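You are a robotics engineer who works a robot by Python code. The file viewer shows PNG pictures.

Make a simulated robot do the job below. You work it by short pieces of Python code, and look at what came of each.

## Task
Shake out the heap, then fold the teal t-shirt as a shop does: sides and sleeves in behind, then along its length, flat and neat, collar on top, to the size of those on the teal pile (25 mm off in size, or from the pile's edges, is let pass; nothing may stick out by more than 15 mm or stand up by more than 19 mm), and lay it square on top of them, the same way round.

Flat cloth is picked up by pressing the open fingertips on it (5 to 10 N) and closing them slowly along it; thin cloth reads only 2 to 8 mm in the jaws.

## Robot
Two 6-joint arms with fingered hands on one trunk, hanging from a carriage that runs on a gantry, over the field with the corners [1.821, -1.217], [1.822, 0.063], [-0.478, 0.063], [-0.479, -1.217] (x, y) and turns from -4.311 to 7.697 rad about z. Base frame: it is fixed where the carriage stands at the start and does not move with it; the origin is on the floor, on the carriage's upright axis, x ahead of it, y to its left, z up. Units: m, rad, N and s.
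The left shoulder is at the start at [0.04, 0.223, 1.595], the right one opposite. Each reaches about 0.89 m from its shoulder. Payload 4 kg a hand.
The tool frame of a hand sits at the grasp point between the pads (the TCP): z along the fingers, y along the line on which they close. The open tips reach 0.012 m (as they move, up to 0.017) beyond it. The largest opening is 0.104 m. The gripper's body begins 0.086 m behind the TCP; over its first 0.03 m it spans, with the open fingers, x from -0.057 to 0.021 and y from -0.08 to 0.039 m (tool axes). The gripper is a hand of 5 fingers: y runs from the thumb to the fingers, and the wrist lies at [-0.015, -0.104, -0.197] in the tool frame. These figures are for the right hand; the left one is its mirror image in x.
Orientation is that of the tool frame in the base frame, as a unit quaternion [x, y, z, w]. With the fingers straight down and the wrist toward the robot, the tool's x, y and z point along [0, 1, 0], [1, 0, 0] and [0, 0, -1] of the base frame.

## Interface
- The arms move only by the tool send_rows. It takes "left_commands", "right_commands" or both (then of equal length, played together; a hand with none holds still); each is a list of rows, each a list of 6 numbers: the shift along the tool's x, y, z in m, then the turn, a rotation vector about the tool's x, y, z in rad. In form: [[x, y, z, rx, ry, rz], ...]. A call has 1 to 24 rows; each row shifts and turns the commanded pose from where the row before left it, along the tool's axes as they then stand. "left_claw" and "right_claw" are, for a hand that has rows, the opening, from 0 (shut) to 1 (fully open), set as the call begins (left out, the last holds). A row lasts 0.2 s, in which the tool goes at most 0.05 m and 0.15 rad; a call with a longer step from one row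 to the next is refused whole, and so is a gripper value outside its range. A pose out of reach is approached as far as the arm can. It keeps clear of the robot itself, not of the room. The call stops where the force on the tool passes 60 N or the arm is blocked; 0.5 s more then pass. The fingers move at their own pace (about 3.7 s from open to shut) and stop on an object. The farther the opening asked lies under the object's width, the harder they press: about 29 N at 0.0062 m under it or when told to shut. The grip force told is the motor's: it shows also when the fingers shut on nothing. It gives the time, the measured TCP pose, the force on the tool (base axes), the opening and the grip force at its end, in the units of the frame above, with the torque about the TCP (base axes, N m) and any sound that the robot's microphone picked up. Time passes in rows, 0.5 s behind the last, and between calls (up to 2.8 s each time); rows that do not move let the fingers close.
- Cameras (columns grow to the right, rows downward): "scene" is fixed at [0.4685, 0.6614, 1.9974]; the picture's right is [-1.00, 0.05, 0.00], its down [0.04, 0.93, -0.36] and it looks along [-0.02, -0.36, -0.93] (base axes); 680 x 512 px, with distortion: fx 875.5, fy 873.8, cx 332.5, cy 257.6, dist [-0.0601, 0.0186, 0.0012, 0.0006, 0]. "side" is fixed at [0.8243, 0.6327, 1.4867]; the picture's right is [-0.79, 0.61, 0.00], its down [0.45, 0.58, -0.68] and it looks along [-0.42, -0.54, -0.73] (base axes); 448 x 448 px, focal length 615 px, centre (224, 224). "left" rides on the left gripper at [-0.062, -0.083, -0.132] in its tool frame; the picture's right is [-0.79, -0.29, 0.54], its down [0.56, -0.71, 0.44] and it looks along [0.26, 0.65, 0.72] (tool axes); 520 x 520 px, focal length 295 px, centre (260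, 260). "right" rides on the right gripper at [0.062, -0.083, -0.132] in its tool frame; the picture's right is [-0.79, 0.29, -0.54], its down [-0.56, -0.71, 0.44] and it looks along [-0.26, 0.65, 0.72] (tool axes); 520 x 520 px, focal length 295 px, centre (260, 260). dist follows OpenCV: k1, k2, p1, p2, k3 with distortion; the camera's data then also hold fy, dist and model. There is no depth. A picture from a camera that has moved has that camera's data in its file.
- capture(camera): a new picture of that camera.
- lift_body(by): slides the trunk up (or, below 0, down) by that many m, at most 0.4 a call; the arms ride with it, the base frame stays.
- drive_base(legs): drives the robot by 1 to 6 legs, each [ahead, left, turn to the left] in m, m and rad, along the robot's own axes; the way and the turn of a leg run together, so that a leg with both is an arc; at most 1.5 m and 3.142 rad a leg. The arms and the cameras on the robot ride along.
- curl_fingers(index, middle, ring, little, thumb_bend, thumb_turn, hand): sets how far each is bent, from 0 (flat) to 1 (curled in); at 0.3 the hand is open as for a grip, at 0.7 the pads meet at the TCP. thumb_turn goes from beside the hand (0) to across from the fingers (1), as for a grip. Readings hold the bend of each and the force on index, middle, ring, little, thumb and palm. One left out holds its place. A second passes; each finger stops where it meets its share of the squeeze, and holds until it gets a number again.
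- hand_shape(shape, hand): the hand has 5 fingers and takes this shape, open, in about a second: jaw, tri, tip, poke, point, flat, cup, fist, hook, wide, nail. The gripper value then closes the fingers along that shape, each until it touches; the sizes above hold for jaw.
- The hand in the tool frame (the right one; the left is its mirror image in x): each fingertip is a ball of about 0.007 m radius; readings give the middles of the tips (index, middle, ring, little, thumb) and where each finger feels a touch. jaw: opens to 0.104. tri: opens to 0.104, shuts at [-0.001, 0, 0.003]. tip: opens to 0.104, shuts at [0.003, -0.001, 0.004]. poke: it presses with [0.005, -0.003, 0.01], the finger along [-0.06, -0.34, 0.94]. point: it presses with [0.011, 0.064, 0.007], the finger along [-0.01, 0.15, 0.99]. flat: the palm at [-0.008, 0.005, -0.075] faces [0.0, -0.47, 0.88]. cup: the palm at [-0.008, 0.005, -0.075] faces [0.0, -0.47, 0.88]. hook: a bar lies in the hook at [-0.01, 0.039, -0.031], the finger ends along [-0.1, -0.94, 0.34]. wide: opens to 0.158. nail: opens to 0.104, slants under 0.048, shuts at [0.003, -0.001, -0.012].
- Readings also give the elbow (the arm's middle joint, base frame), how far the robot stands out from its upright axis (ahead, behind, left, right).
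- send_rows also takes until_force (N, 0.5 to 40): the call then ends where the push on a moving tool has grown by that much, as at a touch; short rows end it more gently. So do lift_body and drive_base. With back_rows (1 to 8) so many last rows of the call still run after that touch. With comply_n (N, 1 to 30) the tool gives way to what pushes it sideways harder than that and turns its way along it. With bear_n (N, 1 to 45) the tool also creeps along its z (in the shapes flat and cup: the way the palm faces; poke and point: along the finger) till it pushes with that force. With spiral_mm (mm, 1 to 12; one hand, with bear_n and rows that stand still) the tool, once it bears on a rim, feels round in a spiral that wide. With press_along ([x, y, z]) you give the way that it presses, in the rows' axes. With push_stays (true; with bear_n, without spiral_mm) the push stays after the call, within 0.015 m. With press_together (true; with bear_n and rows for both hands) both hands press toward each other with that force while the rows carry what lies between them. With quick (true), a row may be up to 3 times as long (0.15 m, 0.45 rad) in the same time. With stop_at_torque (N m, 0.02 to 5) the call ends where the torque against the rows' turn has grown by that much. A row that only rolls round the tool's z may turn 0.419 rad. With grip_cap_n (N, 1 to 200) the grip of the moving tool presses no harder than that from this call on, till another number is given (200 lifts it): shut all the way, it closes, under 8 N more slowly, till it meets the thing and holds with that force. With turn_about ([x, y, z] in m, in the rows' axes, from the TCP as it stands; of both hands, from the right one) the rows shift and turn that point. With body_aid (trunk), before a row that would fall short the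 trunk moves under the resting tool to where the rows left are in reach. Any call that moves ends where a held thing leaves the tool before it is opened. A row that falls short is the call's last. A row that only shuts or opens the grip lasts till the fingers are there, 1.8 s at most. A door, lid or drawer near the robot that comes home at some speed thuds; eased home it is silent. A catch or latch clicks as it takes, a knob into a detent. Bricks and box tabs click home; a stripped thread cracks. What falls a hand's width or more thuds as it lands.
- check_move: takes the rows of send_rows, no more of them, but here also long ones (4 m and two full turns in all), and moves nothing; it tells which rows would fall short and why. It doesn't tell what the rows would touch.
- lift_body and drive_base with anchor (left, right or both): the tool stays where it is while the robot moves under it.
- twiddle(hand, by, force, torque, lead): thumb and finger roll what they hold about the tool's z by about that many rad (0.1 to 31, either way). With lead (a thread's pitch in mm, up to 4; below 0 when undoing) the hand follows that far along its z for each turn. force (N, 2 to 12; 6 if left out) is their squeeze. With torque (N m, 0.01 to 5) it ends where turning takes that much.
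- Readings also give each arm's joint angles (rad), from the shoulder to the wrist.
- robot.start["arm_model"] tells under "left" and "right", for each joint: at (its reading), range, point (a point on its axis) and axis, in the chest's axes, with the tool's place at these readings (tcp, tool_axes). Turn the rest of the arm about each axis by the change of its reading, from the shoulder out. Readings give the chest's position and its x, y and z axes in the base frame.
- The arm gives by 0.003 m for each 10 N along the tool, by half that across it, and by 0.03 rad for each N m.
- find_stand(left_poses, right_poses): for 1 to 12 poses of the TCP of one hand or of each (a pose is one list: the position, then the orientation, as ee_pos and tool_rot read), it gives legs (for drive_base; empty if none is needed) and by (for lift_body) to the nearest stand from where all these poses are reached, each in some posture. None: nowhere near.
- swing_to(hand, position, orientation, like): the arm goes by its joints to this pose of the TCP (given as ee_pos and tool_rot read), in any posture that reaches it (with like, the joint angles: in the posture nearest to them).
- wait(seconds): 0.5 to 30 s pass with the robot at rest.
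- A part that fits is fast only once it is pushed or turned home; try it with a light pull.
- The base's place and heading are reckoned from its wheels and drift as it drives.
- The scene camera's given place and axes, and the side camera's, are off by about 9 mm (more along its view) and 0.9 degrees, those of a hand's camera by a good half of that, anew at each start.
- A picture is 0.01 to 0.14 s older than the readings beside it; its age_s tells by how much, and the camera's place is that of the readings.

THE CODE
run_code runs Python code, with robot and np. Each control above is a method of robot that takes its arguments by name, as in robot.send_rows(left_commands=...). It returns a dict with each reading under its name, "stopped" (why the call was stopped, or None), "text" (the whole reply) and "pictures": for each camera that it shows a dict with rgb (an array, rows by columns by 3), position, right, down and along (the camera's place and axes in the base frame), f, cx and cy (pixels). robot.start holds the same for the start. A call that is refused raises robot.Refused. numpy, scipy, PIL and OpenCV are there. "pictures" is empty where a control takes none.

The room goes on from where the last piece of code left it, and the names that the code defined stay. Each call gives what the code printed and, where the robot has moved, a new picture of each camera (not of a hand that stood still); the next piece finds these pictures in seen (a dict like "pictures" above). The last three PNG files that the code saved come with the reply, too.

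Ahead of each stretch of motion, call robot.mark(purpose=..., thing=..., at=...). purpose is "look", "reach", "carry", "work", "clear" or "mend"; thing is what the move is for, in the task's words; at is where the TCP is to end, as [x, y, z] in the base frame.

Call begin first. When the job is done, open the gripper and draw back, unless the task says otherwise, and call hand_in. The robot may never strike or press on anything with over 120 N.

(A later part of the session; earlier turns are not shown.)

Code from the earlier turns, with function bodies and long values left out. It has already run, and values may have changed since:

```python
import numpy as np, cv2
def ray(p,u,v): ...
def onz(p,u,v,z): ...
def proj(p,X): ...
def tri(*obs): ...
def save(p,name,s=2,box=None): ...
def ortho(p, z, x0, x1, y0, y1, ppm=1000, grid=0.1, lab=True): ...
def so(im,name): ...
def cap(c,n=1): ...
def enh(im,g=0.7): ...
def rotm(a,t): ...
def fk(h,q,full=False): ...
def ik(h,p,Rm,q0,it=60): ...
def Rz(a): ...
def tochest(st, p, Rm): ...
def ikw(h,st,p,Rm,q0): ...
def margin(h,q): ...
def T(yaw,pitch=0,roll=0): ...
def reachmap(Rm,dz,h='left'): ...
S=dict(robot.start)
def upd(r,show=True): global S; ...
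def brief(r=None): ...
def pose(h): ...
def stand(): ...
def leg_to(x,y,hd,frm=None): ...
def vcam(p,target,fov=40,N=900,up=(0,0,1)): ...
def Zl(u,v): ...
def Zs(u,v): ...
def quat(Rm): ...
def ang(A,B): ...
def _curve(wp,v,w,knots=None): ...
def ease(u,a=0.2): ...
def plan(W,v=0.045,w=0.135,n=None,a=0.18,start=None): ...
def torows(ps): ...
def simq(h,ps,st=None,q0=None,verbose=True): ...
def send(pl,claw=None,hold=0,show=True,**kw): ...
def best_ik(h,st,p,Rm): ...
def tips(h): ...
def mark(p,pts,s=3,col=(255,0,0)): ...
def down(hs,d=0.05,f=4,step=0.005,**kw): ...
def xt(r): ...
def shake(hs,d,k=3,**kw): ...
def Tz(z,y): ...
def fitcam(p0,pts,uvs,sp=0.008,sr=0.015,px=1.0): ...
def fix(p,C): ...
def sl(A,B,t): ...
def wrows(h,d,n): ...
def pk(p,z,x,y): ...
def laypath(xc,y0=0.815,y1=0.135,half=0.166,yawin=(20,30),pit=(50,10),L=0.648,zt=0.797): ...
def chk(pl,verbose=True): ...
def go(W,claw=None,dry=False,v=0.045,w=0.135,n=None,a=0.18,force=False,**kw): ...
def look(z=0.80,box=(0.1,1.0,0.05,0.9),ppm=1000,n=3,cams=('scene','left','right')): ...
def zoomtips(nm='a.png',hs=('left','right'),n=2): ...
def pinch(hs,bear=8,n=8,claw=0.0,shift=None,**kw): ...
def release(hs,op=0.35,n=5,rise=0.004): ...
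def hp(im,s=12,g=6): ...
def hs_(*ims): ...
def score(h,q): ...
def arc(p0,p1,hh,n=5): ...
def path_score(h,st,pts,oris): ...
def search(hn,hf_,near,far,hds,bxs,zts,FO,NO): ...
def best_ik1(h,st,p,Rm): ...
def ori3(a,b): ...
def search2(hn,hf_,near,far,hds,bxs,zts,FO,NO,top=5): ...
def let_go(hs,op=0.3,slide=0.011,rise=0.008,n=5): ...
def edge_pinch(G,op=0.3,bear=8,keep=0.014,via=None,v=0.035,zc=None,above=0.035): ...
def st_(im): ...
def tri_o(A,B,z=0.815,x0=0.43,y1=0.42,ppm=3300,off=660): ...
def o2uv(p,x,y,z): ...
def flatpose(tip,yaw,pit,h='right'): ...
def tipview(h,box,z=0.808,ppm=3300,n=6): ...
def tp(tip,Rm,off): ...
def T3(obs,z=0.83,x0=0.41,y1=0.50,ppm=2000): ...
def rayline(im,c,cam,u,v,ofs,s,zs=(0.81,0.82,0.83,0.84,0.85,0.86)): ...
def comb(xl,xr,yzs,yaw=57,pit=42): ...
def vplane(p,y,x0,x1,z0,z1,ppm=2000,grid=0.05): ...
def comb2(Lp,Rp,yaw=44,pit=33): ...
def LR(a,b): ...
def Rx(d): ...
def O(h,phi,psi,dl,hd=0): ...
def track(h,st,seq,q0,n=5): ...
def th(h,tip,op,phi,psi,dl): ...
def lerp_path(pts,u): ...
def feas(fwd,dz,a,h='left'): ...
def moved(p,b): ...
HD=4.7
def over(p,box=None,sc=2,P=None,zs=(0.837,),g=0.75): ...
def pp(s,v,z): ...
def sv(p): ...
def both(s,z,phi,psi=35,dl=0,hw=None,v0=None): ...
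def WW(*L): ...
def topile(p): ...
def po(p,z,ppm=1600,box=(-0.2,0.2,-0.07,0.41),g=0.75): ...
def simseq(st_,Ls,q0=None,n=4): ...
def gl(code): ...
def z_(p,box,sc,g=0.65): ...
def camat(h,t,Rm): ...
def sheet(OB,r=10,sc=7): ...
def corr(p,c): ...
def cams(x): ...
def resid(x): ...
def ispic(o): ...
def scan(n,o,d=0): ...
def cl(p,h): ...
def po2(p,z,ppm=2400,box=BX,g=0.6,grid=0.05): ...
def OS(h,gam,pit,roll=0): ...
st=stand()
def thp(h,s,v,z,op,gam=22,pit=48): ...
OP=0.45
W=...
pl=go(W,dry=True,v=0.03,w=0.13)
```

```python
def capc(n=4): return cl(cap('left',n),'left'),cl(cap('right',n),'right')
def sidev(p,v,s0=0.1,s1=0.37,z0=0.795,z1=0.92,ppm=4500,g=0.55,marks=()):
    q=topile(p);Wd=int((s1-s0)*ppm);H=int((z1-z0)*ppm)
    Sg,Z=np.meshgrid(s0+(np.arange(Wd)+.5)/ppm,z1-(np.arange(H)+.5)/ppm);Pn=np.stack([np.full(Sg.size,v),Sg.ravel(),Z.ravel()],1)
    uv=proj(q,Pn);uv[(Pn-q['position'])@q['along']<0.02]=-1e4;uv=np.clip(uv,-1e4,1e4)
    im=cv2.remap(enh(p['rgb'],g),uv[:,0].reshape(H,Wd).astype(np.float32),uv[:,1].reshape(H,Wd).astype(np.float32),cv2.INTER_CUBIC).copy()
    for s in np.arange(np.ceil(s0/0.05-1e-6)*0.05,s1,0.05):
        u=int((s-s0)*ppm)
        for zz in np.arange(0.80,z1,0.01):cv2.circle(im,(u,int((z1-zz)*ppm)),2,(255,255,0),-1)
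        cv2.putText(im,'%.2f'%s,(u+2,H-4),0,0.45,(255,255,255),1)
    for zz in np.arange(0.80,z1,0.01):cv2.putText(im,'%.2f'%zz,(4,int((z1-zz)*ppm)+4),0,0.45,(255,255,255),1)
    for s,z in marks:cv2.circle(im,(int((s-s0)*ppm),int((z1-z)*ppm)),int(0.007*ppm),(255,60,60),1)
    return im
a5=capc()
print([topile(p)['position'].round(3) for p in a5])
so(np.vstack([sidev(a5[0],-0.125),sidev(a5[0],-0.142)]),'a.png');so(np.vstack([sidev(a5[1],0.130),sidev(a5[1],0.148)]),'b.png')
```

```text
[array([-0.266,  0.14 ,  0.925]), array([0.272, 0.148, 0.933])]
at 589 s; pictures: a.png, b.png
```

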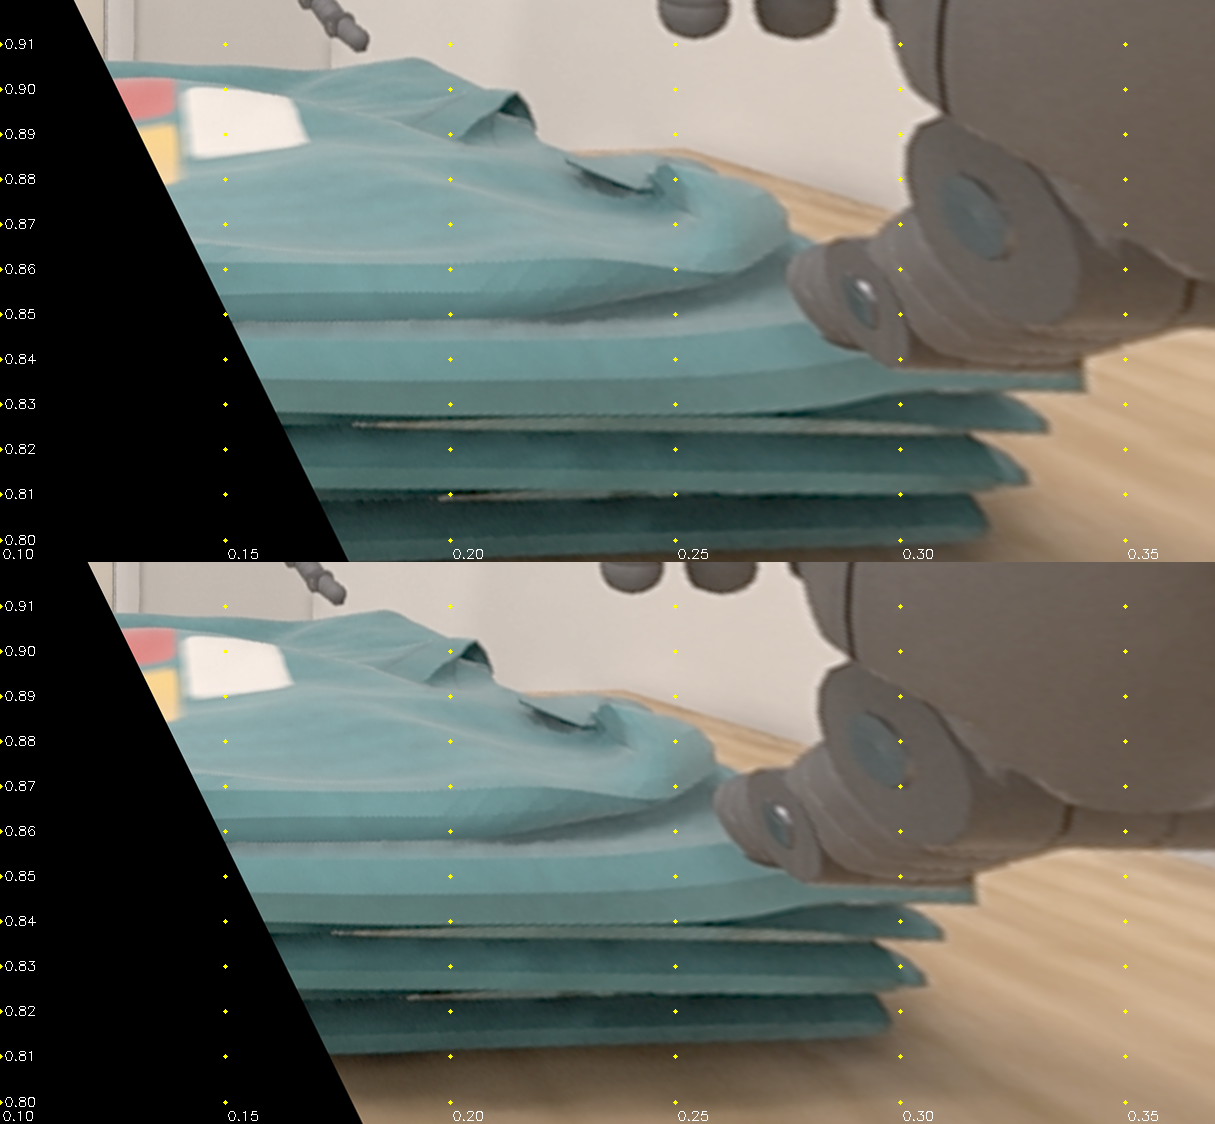

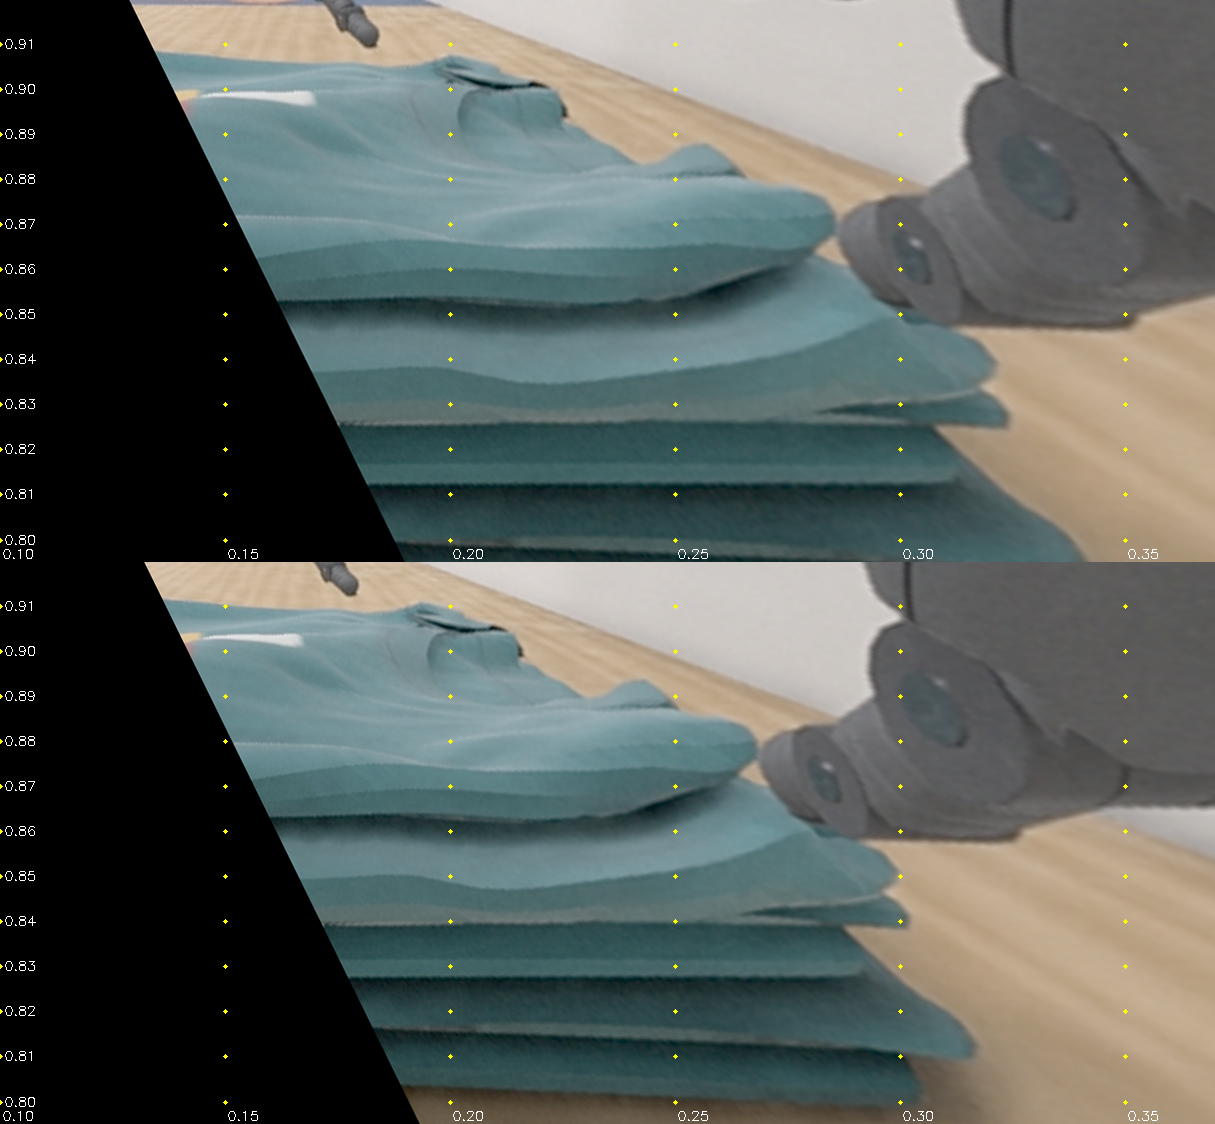

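```python
W={'left':[thp('left',0.247,v,z,OP) for v,z in[(-0.143,0.863),(-0.131,0.8545),(-0.117,0.8545),(-0.099,0.858)]],
   'right':[thp('right',0.256,v,z,OP) for v,z in[(0.153,0.868),(0.141,0.8565),(0.127,0.8565),(0.107,0.860)]]}
r=go(W,v=0.008,w=0.1)
for h in W:print(h,np.array([sv(t) for t in tips(h)]).round(3).tolist(),S[h+'_finger forces'])
```

```text
left rows 12 err 0.0001 margin 0.53 maxdq 0.02 q_end [ 0.34  0.13  0.    1.38  1.54 -1.23 -1.39]
right rows 12 err 0.0002 margin 0.55 maxdq 0.02 q_end [ 0.37  0.15  0.    1.33  1.57 -1.24 -1.4 ]
  >> ["left joints allow a turn about the tool's z of: [1.571, -1.222]", "right joints allow a turn about the tool's z of: [1.396, -1.745]"]
t 591.9 stopped None base [1.211, 0.025, 1.653] chest z 1.2953
  left [1.0853, 0.5846, 0.8828] F [-0.5, 0.0, 0.7] w 0.0469 ff 0.1 q [0.333, 0.126, 0.0, 1.384, 1.546, -1.227, -1.381]
  right [1.2574, 0.6085, 0.884] F [1.1, -0.5, -2.7] w 0.0464 ff 0.2 q [0.372, 0.152, 0.0, 1.326, 1.576, -1.243, -1.407]
left [[0.254, -0.058, 0.903], [0.271, -0.064, 0.903], [0.288, -0.074, 0.906], [0.305, -0.09, 0.914], [0.245, -0.099, 0.858]] [0.1, 0.0, 0.0, 0.0, 0.0, 0.0]
right [[0.264, 0.066, 0.904], [0.281, 0.074, 0.904], [0.297, 0.082, 0.908], [0.314, 0.099, 0.915], [0.256, 0.109, 0.858]] [0.0, 0.0, 0.0, 0.0, 0.0, 0.0]
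at 592 s; pictures: scene, right, left, side
```

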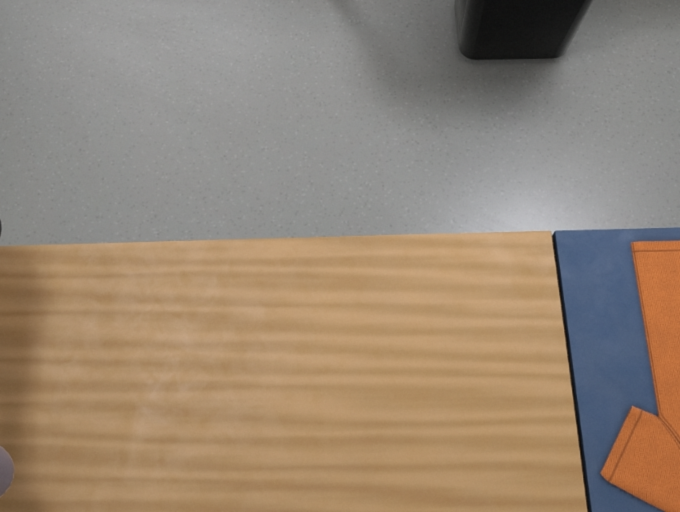

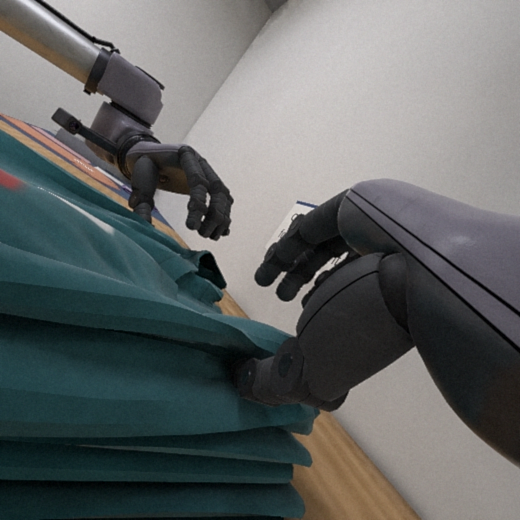

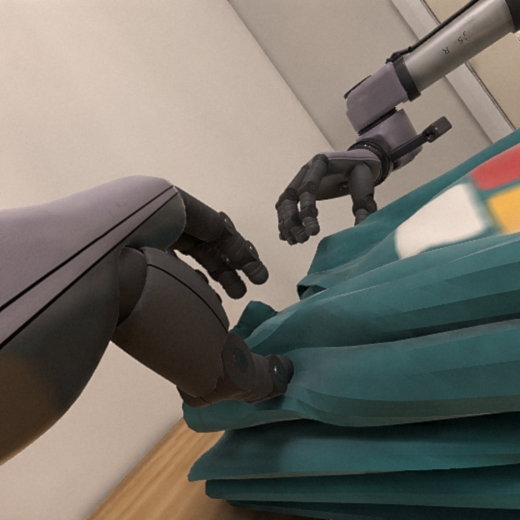

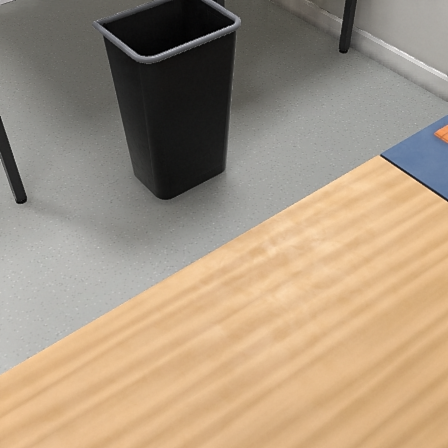

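```python
a6=capc(6)
def zr(p,c,half,sc,g=0.5):
    # zoom, rotated so that world up is up
    upv=np.array([p['right'][2],p['down'][2]]);a=np.degrees(np.arctan2(upv[0],-upv[1]))
    M=cv2.getRotationMatrix2D((float(c[0]),float(c[1])),a,sc);M[:,2]+=np.array([half[0]*sc-c[0],half[1]*sc-c[1]])
    return cv2.warpAffine(enh(p['rgb'],g),M,(int(2*half[0]*sc),int(2*half[1]*sc)),flags=cv2.INTER_CUBIC)
so(zr(a6[0],(310,360),(160,120),4),'a.png');so(zr(a6[1],(210,360),(160,120),4),'b.png')
```

```text
at 592 s; pictures: a.png, b.png
```

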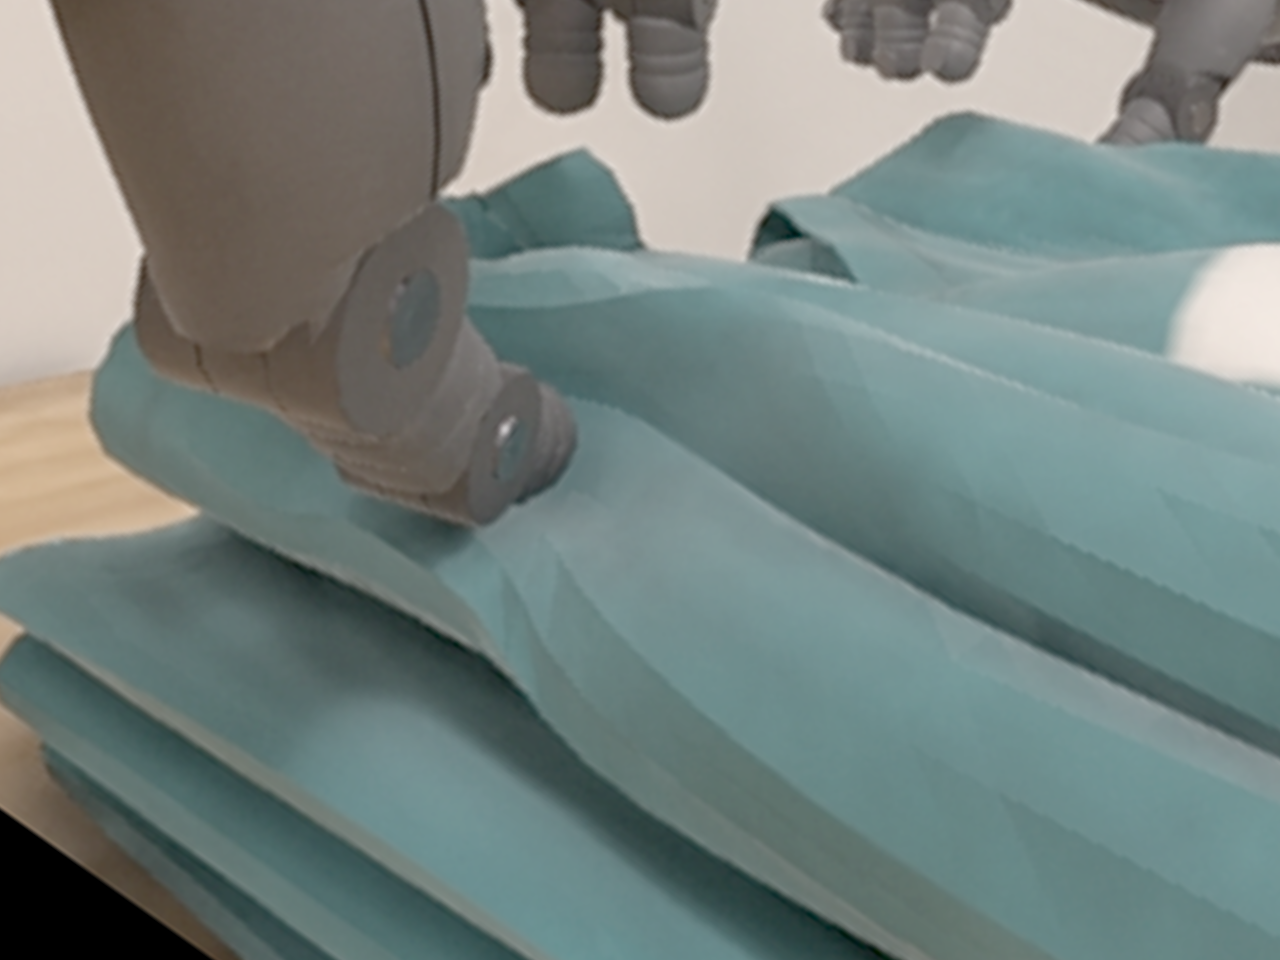

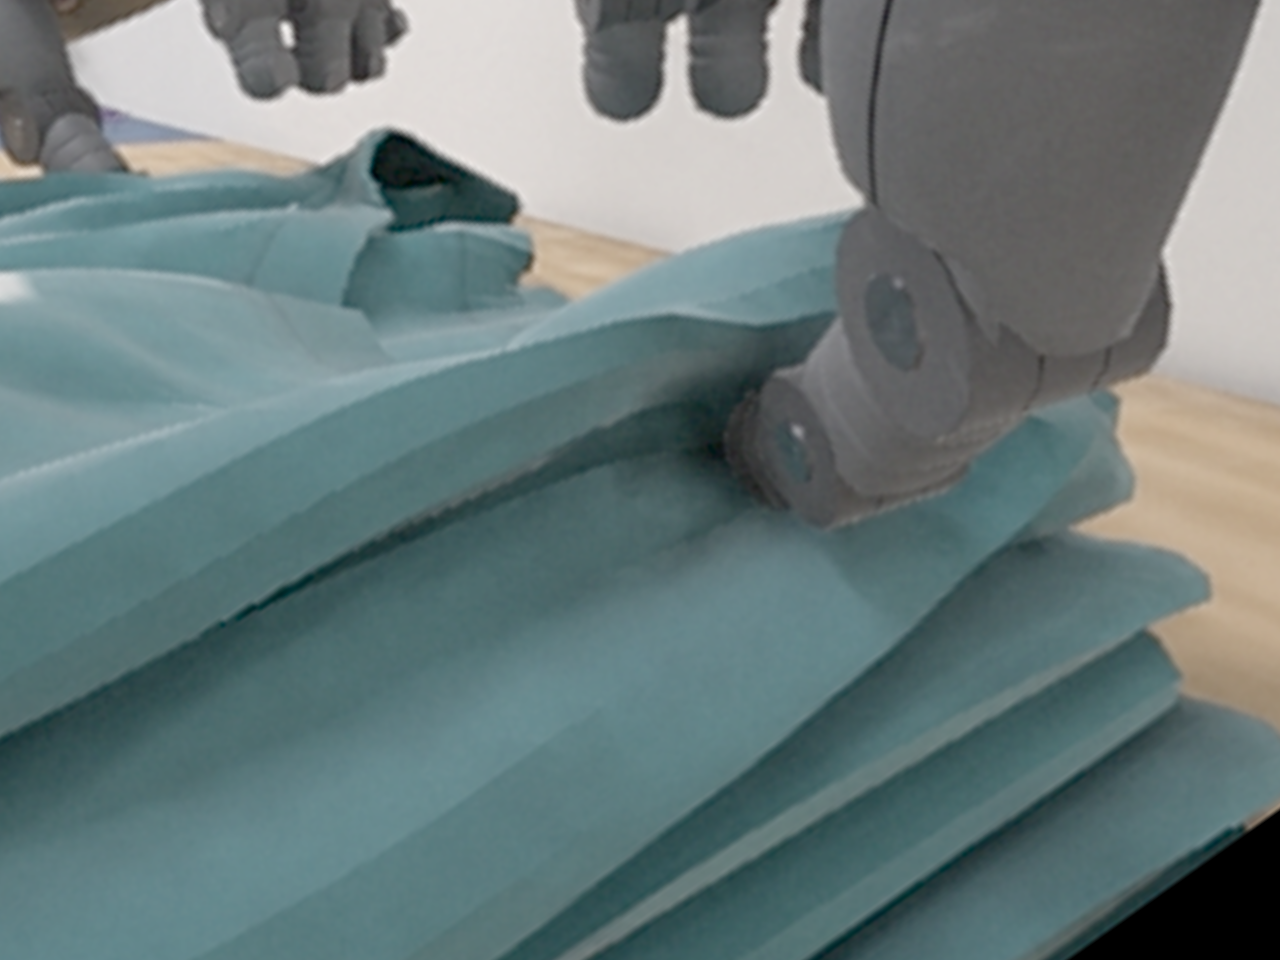

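```python
print([topile(p)['position'].round(3) for p in a6])
kw=dict(s0=0.17,s1=0.33,z0=0.835,z1=0.915,ppm=4500)
so(np.vstack([np.hstack([sidev(a6[1],-0.09,**kw),sidev(a6[0],-0.09,marks=[(0.245,0.858)],**kw)]),np.hstack([sidev(a6[0],0.10,**kw),sidev(a6[1],0.10,marks=[(0.256,0.858)],**kw)])]),'a.png')
so(np.hstack([po2(a6[0],0.875,3000,(-0.17,0.05,0.13,0.35)),po2(a6[1],0.875,3000,(-0.05,0.17,0.13,0.35))]),'b.png')
```

```text
[array([-0.206,  0.136,  0.909]), array([0.216, 0.144, 0.909])]
at 592 s; pictures: a.png, b.png
```

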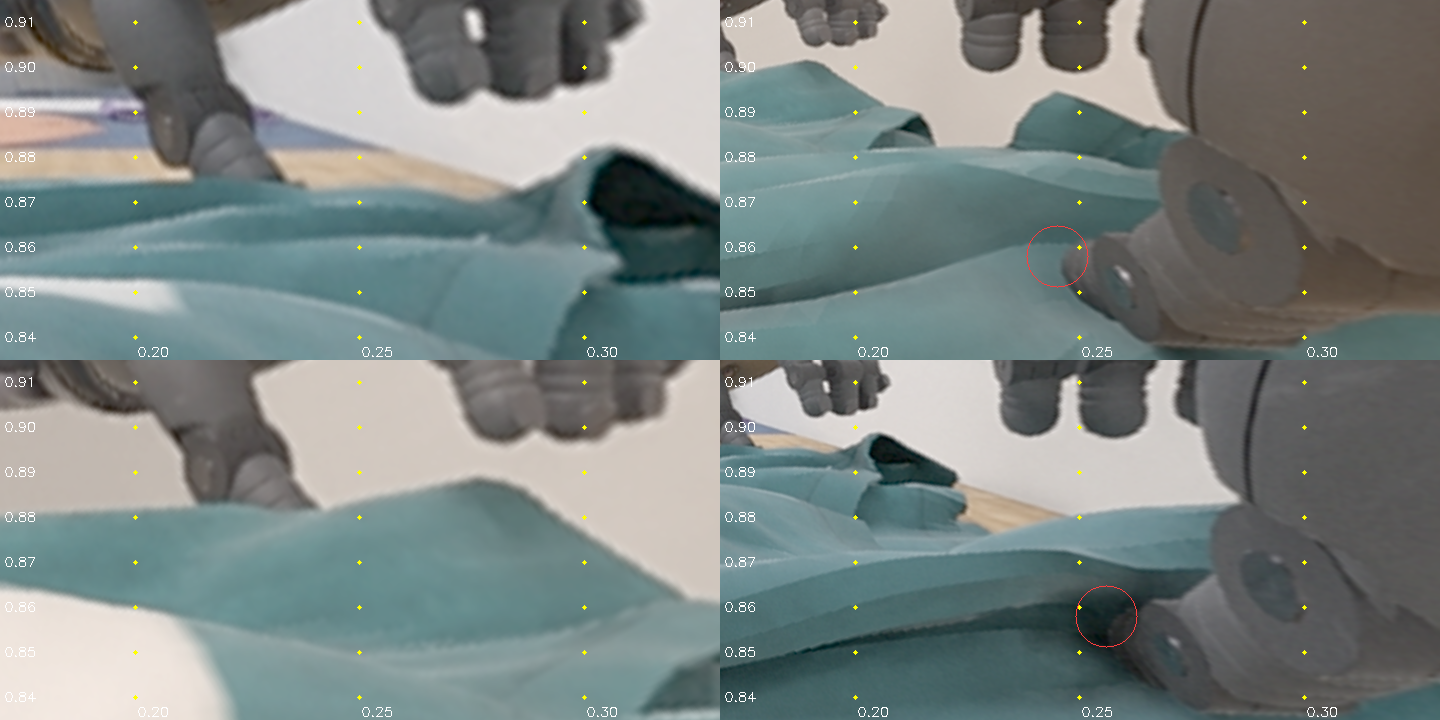

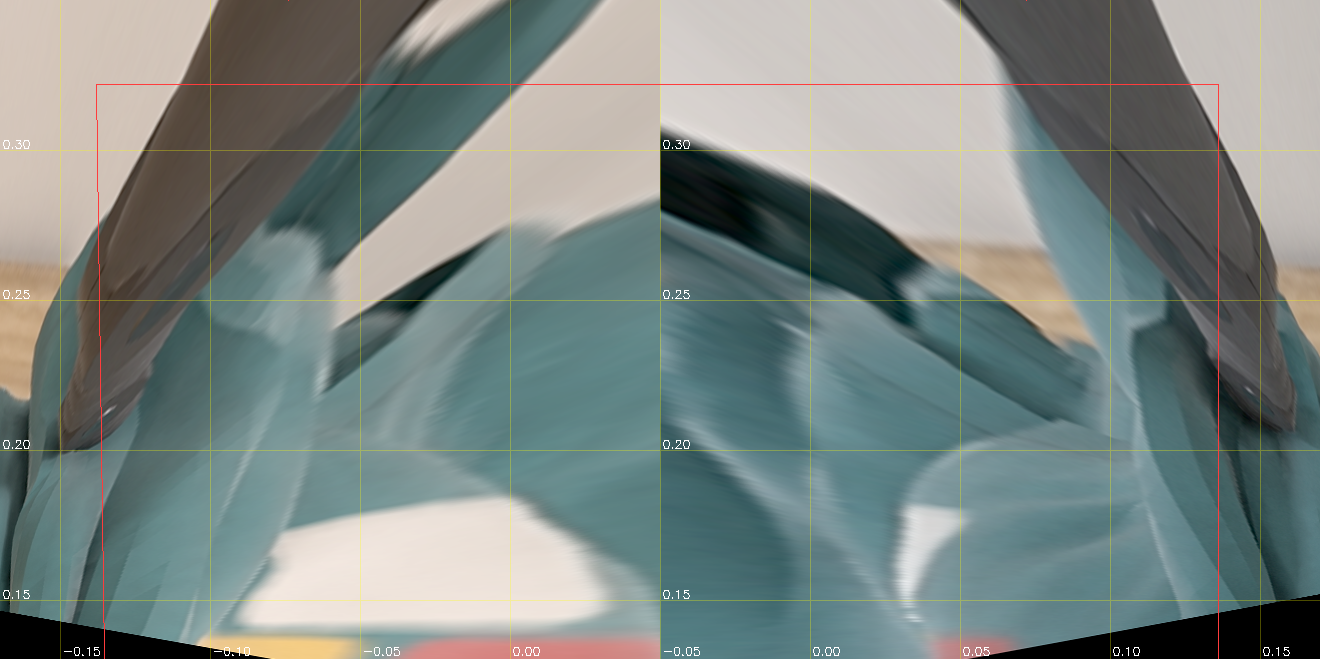

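```python
W={'left':[thp('left',0.246,-0.112,0.857,OP,20,41),thp('left',0.246,-0.127,0.8565,OP,18,32)],
   'right':[thp('right',0.256,0.119,0.858,OP,20,41),thp('right',0.256,0.130,0.858,OP,18,32)]}
r=go(W,v=0.007,w=0.06)
for h in W:print(h,np.array([sv(t) for t in tips(h)]).round(3).tolist(),S[h+'_finger forces'])
a7=capc(6)
print([topile(p)['position'].round(3) for p in a7])
so(zr(a7[0],(310,340),(160,120),4),'a.png');so(zr(a7[1],(210,340),(160,120),4),'b.png')
kw=dict(s0=0.17,s1=0.33,z0=0.835,z1=0.915,ppm=4500)
so(np.vstack([np.hstack([sidev(a7[1],-0.11,**kw),sidev(a7[0],-0.11,**kw)]),np.hstack([sidev(a7[0],0.12,**kw),sidev(a7[1],0.12,**kw)])]),'c.png')
```

```text
left rows 6 err 0.0002 margin 0.50 maxdq 0.07 q_end [ 0.4   0.1   0.    1.43  1.23 -1.4  -1.22]
right rows 6 err 0.0002 margin 0.51 maxdq 0.07 q_end [ 0.43  0.11  0.    1.38  1.24 -1.4  -1.23]
  >> ["left joints allow a turn about the tool's z of: [1.222, -1.047]", "right joints allow a turn about the tool's z of: [1.222, -1.571]"]
t 593.6 stopped None base [1.211, 0.025, 1.653] chest z 1.2952
  left [1.0634, 0.583, 0.8748] F [-0.3, 0.5, 0.6] w 0.0467 ff 0.1 q [0.401, 0.099, 0.0, 1.426, 1.232, -1.396, -1.22]
  right [1.2728, 0.6096, 0.8762] F [0.6, -0.6, -2.7] w 0.0461 ff 0.1 q [0.431, 0.108, 0.0, 1.386, 1.237, -1.395, -1.225]
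left [[0.254, -0.075, 0.888], [0.271, -0.08, 0.888], [0.289, -0.088, 0.891], [0.308, -0.1, 0.902], [0.246, -0.128, 0.856]] [0.0, 0.0, 0.0, 0.0, 0.0, 0.0]
right [[0.264, 0.078, 0.889], [0.281, 0.084, 0.889], [0.298, 0.09, 0.893], [0.317, 0.104, 0.903], [0.255, 0.13, 0.858]] [0.0, 0.0, 0.0, 0.0, 0.0, 0.0]
[array([-0.224,  0.15 ,  0.944]), array([0.226, 0.156, 0.945])]
at 594 s; pictures: scene, right, left, side, a.png, b.png, c.png
```

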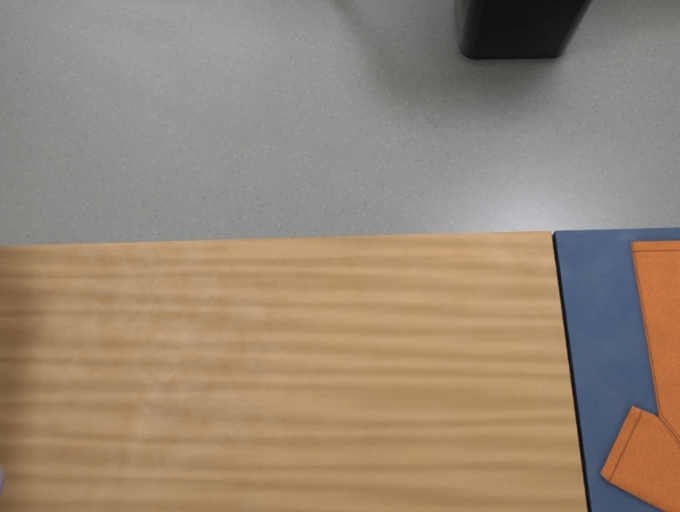

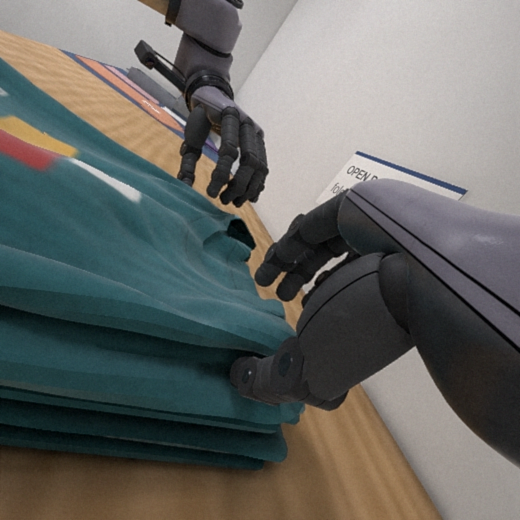

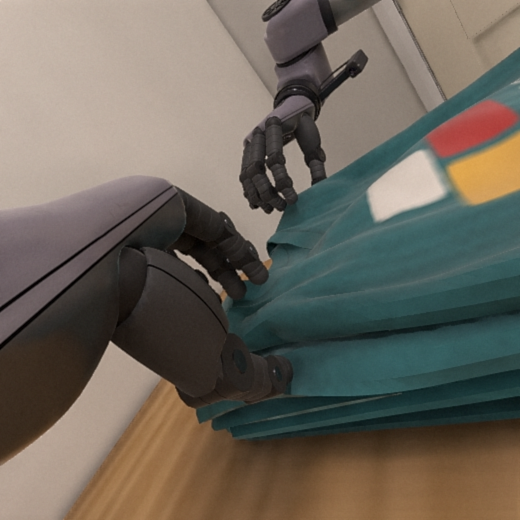

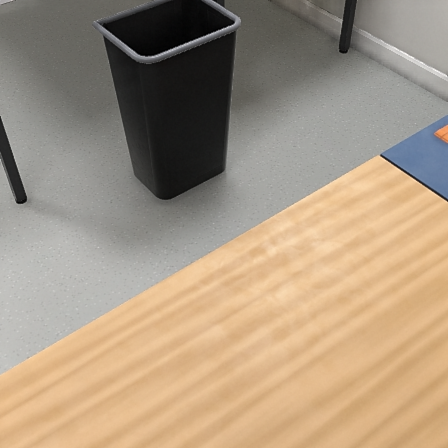

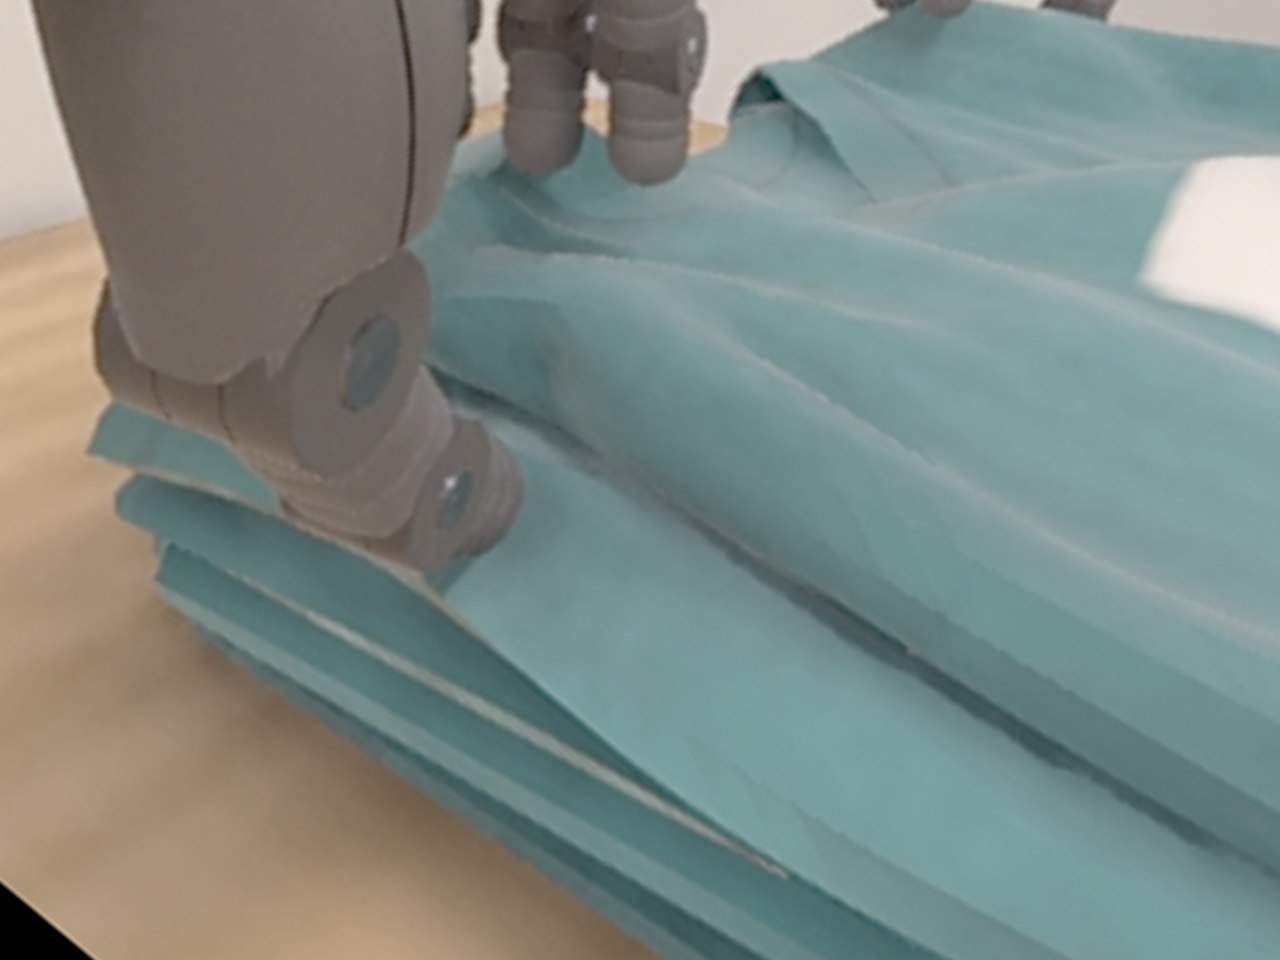

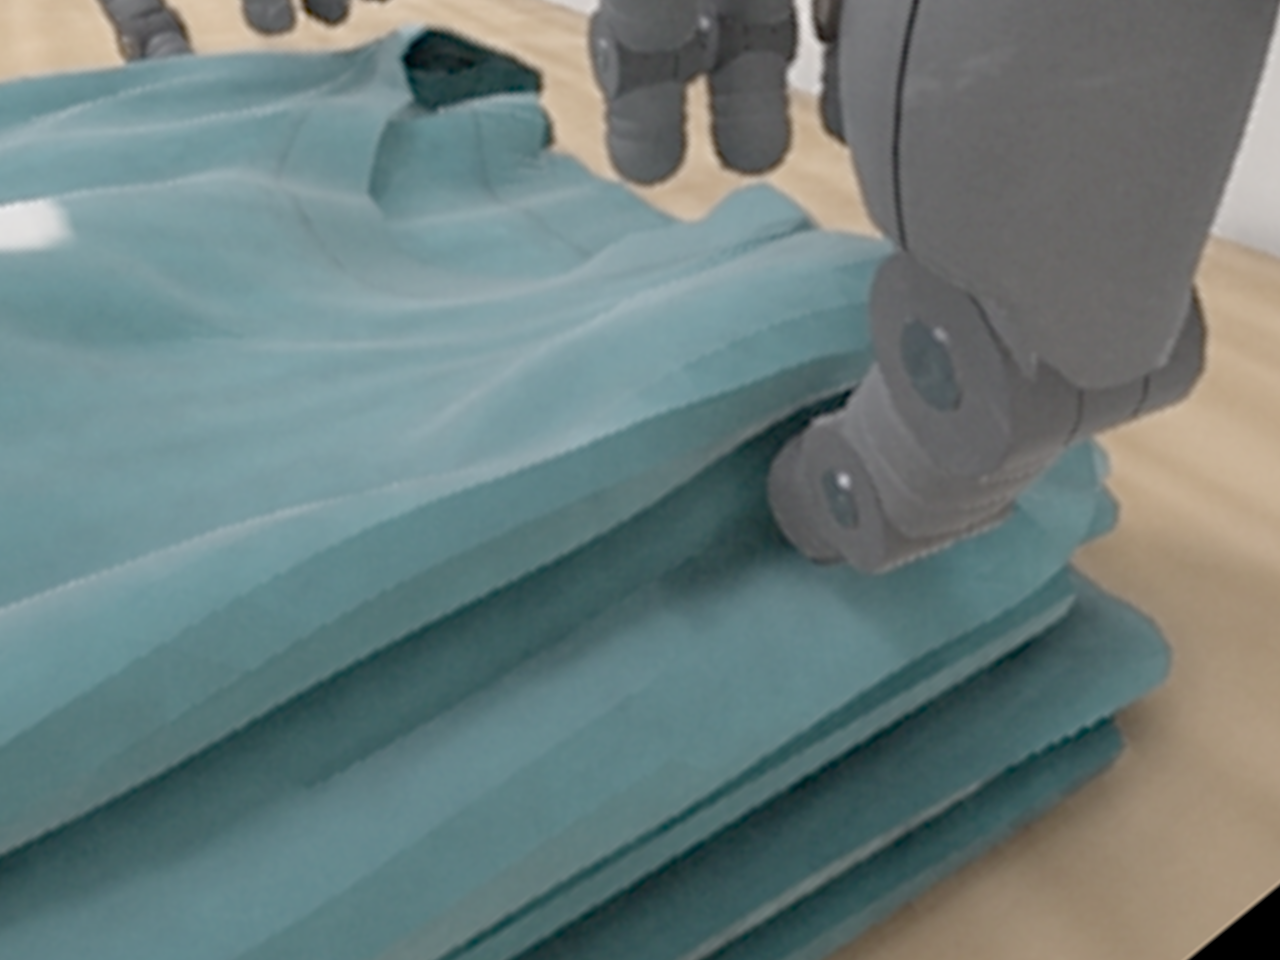

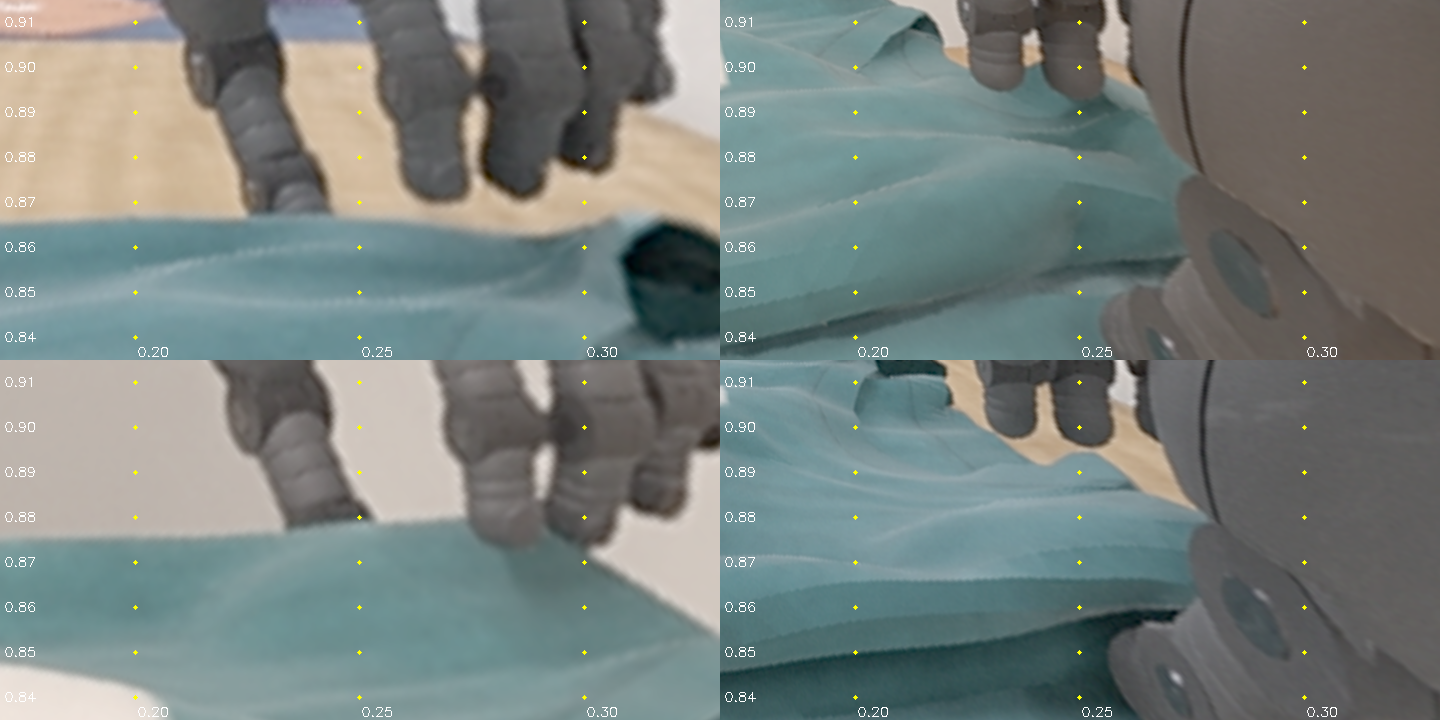

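```python
TH={'left':(0.246,-0.127,0.8565),'right':(0.256,0.130,0.858)}
OP0={'left':0.5,'right':0.40};PIT0={'left':11.5,'right':14.5}
W={h:[thp(h,*TH[h],OP0[h],16,PIT0[h])] for h in TH}
r=go(W,claw=OP0,v=0.01,w=0.07,show=False)
for h in W:print(h,np.array([sv(t) for t in tips(h)]).round(3).tolist(),S[h+'_finger forces'])
a8=capc(3)
pl={}
N=8
for h in TH:
    ps=[pose(h)];tt=sv(tips(h)[4]);dz=(0.013+0.104*OP0[h])*np.sin(np.radians(PIT0[h]))
    for i in range(1,N+1):
        op=max(0.075,OP0[h]-0.056*i);pit=min(35,np.degrees(np.arcsin(dz/(0.013+0.104*op))))
        pit=min(pit,(PIT0[h] if i==1 else lastp)+7.5);lastp=pit
        ps.append(thp(h,TH[h][0],TH[h][1],TH[h][2],op,16,pit))
    pl[h]=ps;simq(h,ps);print(lastp)
so(zr(a8[0],(310,340),(160,120),4),'a.png');so(zr(a8[1],(210,340),(160,120),4),'b.png')
```

```text
left rows 6 err 0.0000 margin 0.33 maxdq 0.10 q_end [ 0.49 -0.08  0.    1.43  0.73 -1.59 -1.13]
right rows 6 err 0.0001 margin 0.38 maxdq 0.08 q_end [ 0.5  -0.02  0.    1.39  0.83 -1.56 -1.14]
left [[0.255, -0.063, 0.87], [0.274, -0.068, 0.868], [0.292, -0.074, 0.872], [0.311, -0.083, 0.884], [0.245, -0.129, 0.856]] [0.0, 0.1, 0.0, 0.0, 0.1, 0.0]
right [[0.263, 0.076, 0.871], [0.28, 0.081, 0.87], [0.297, 0.087, 0.875], [0.317, 0.095, 0.887], [0.255, 0.131, 0.858]] [0.0, 0.1, 0.0, 0.0, 0.0, 0.0]
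left rows 8 err 0.0002 margin 0.32 maxdq 0.17 q_end [ 0.41  0.15  0.    1.35  1.36 -1.4  -1.31]
35
right rows 8 err 0.0001 margin 0.38 maxdq 0.17 q_end [ 0.44  0.17  0.    1.3   1.37 -1.41 -1.33]
35
at 595 s; pictures: scene, right, left, side, a.png, b.png
```

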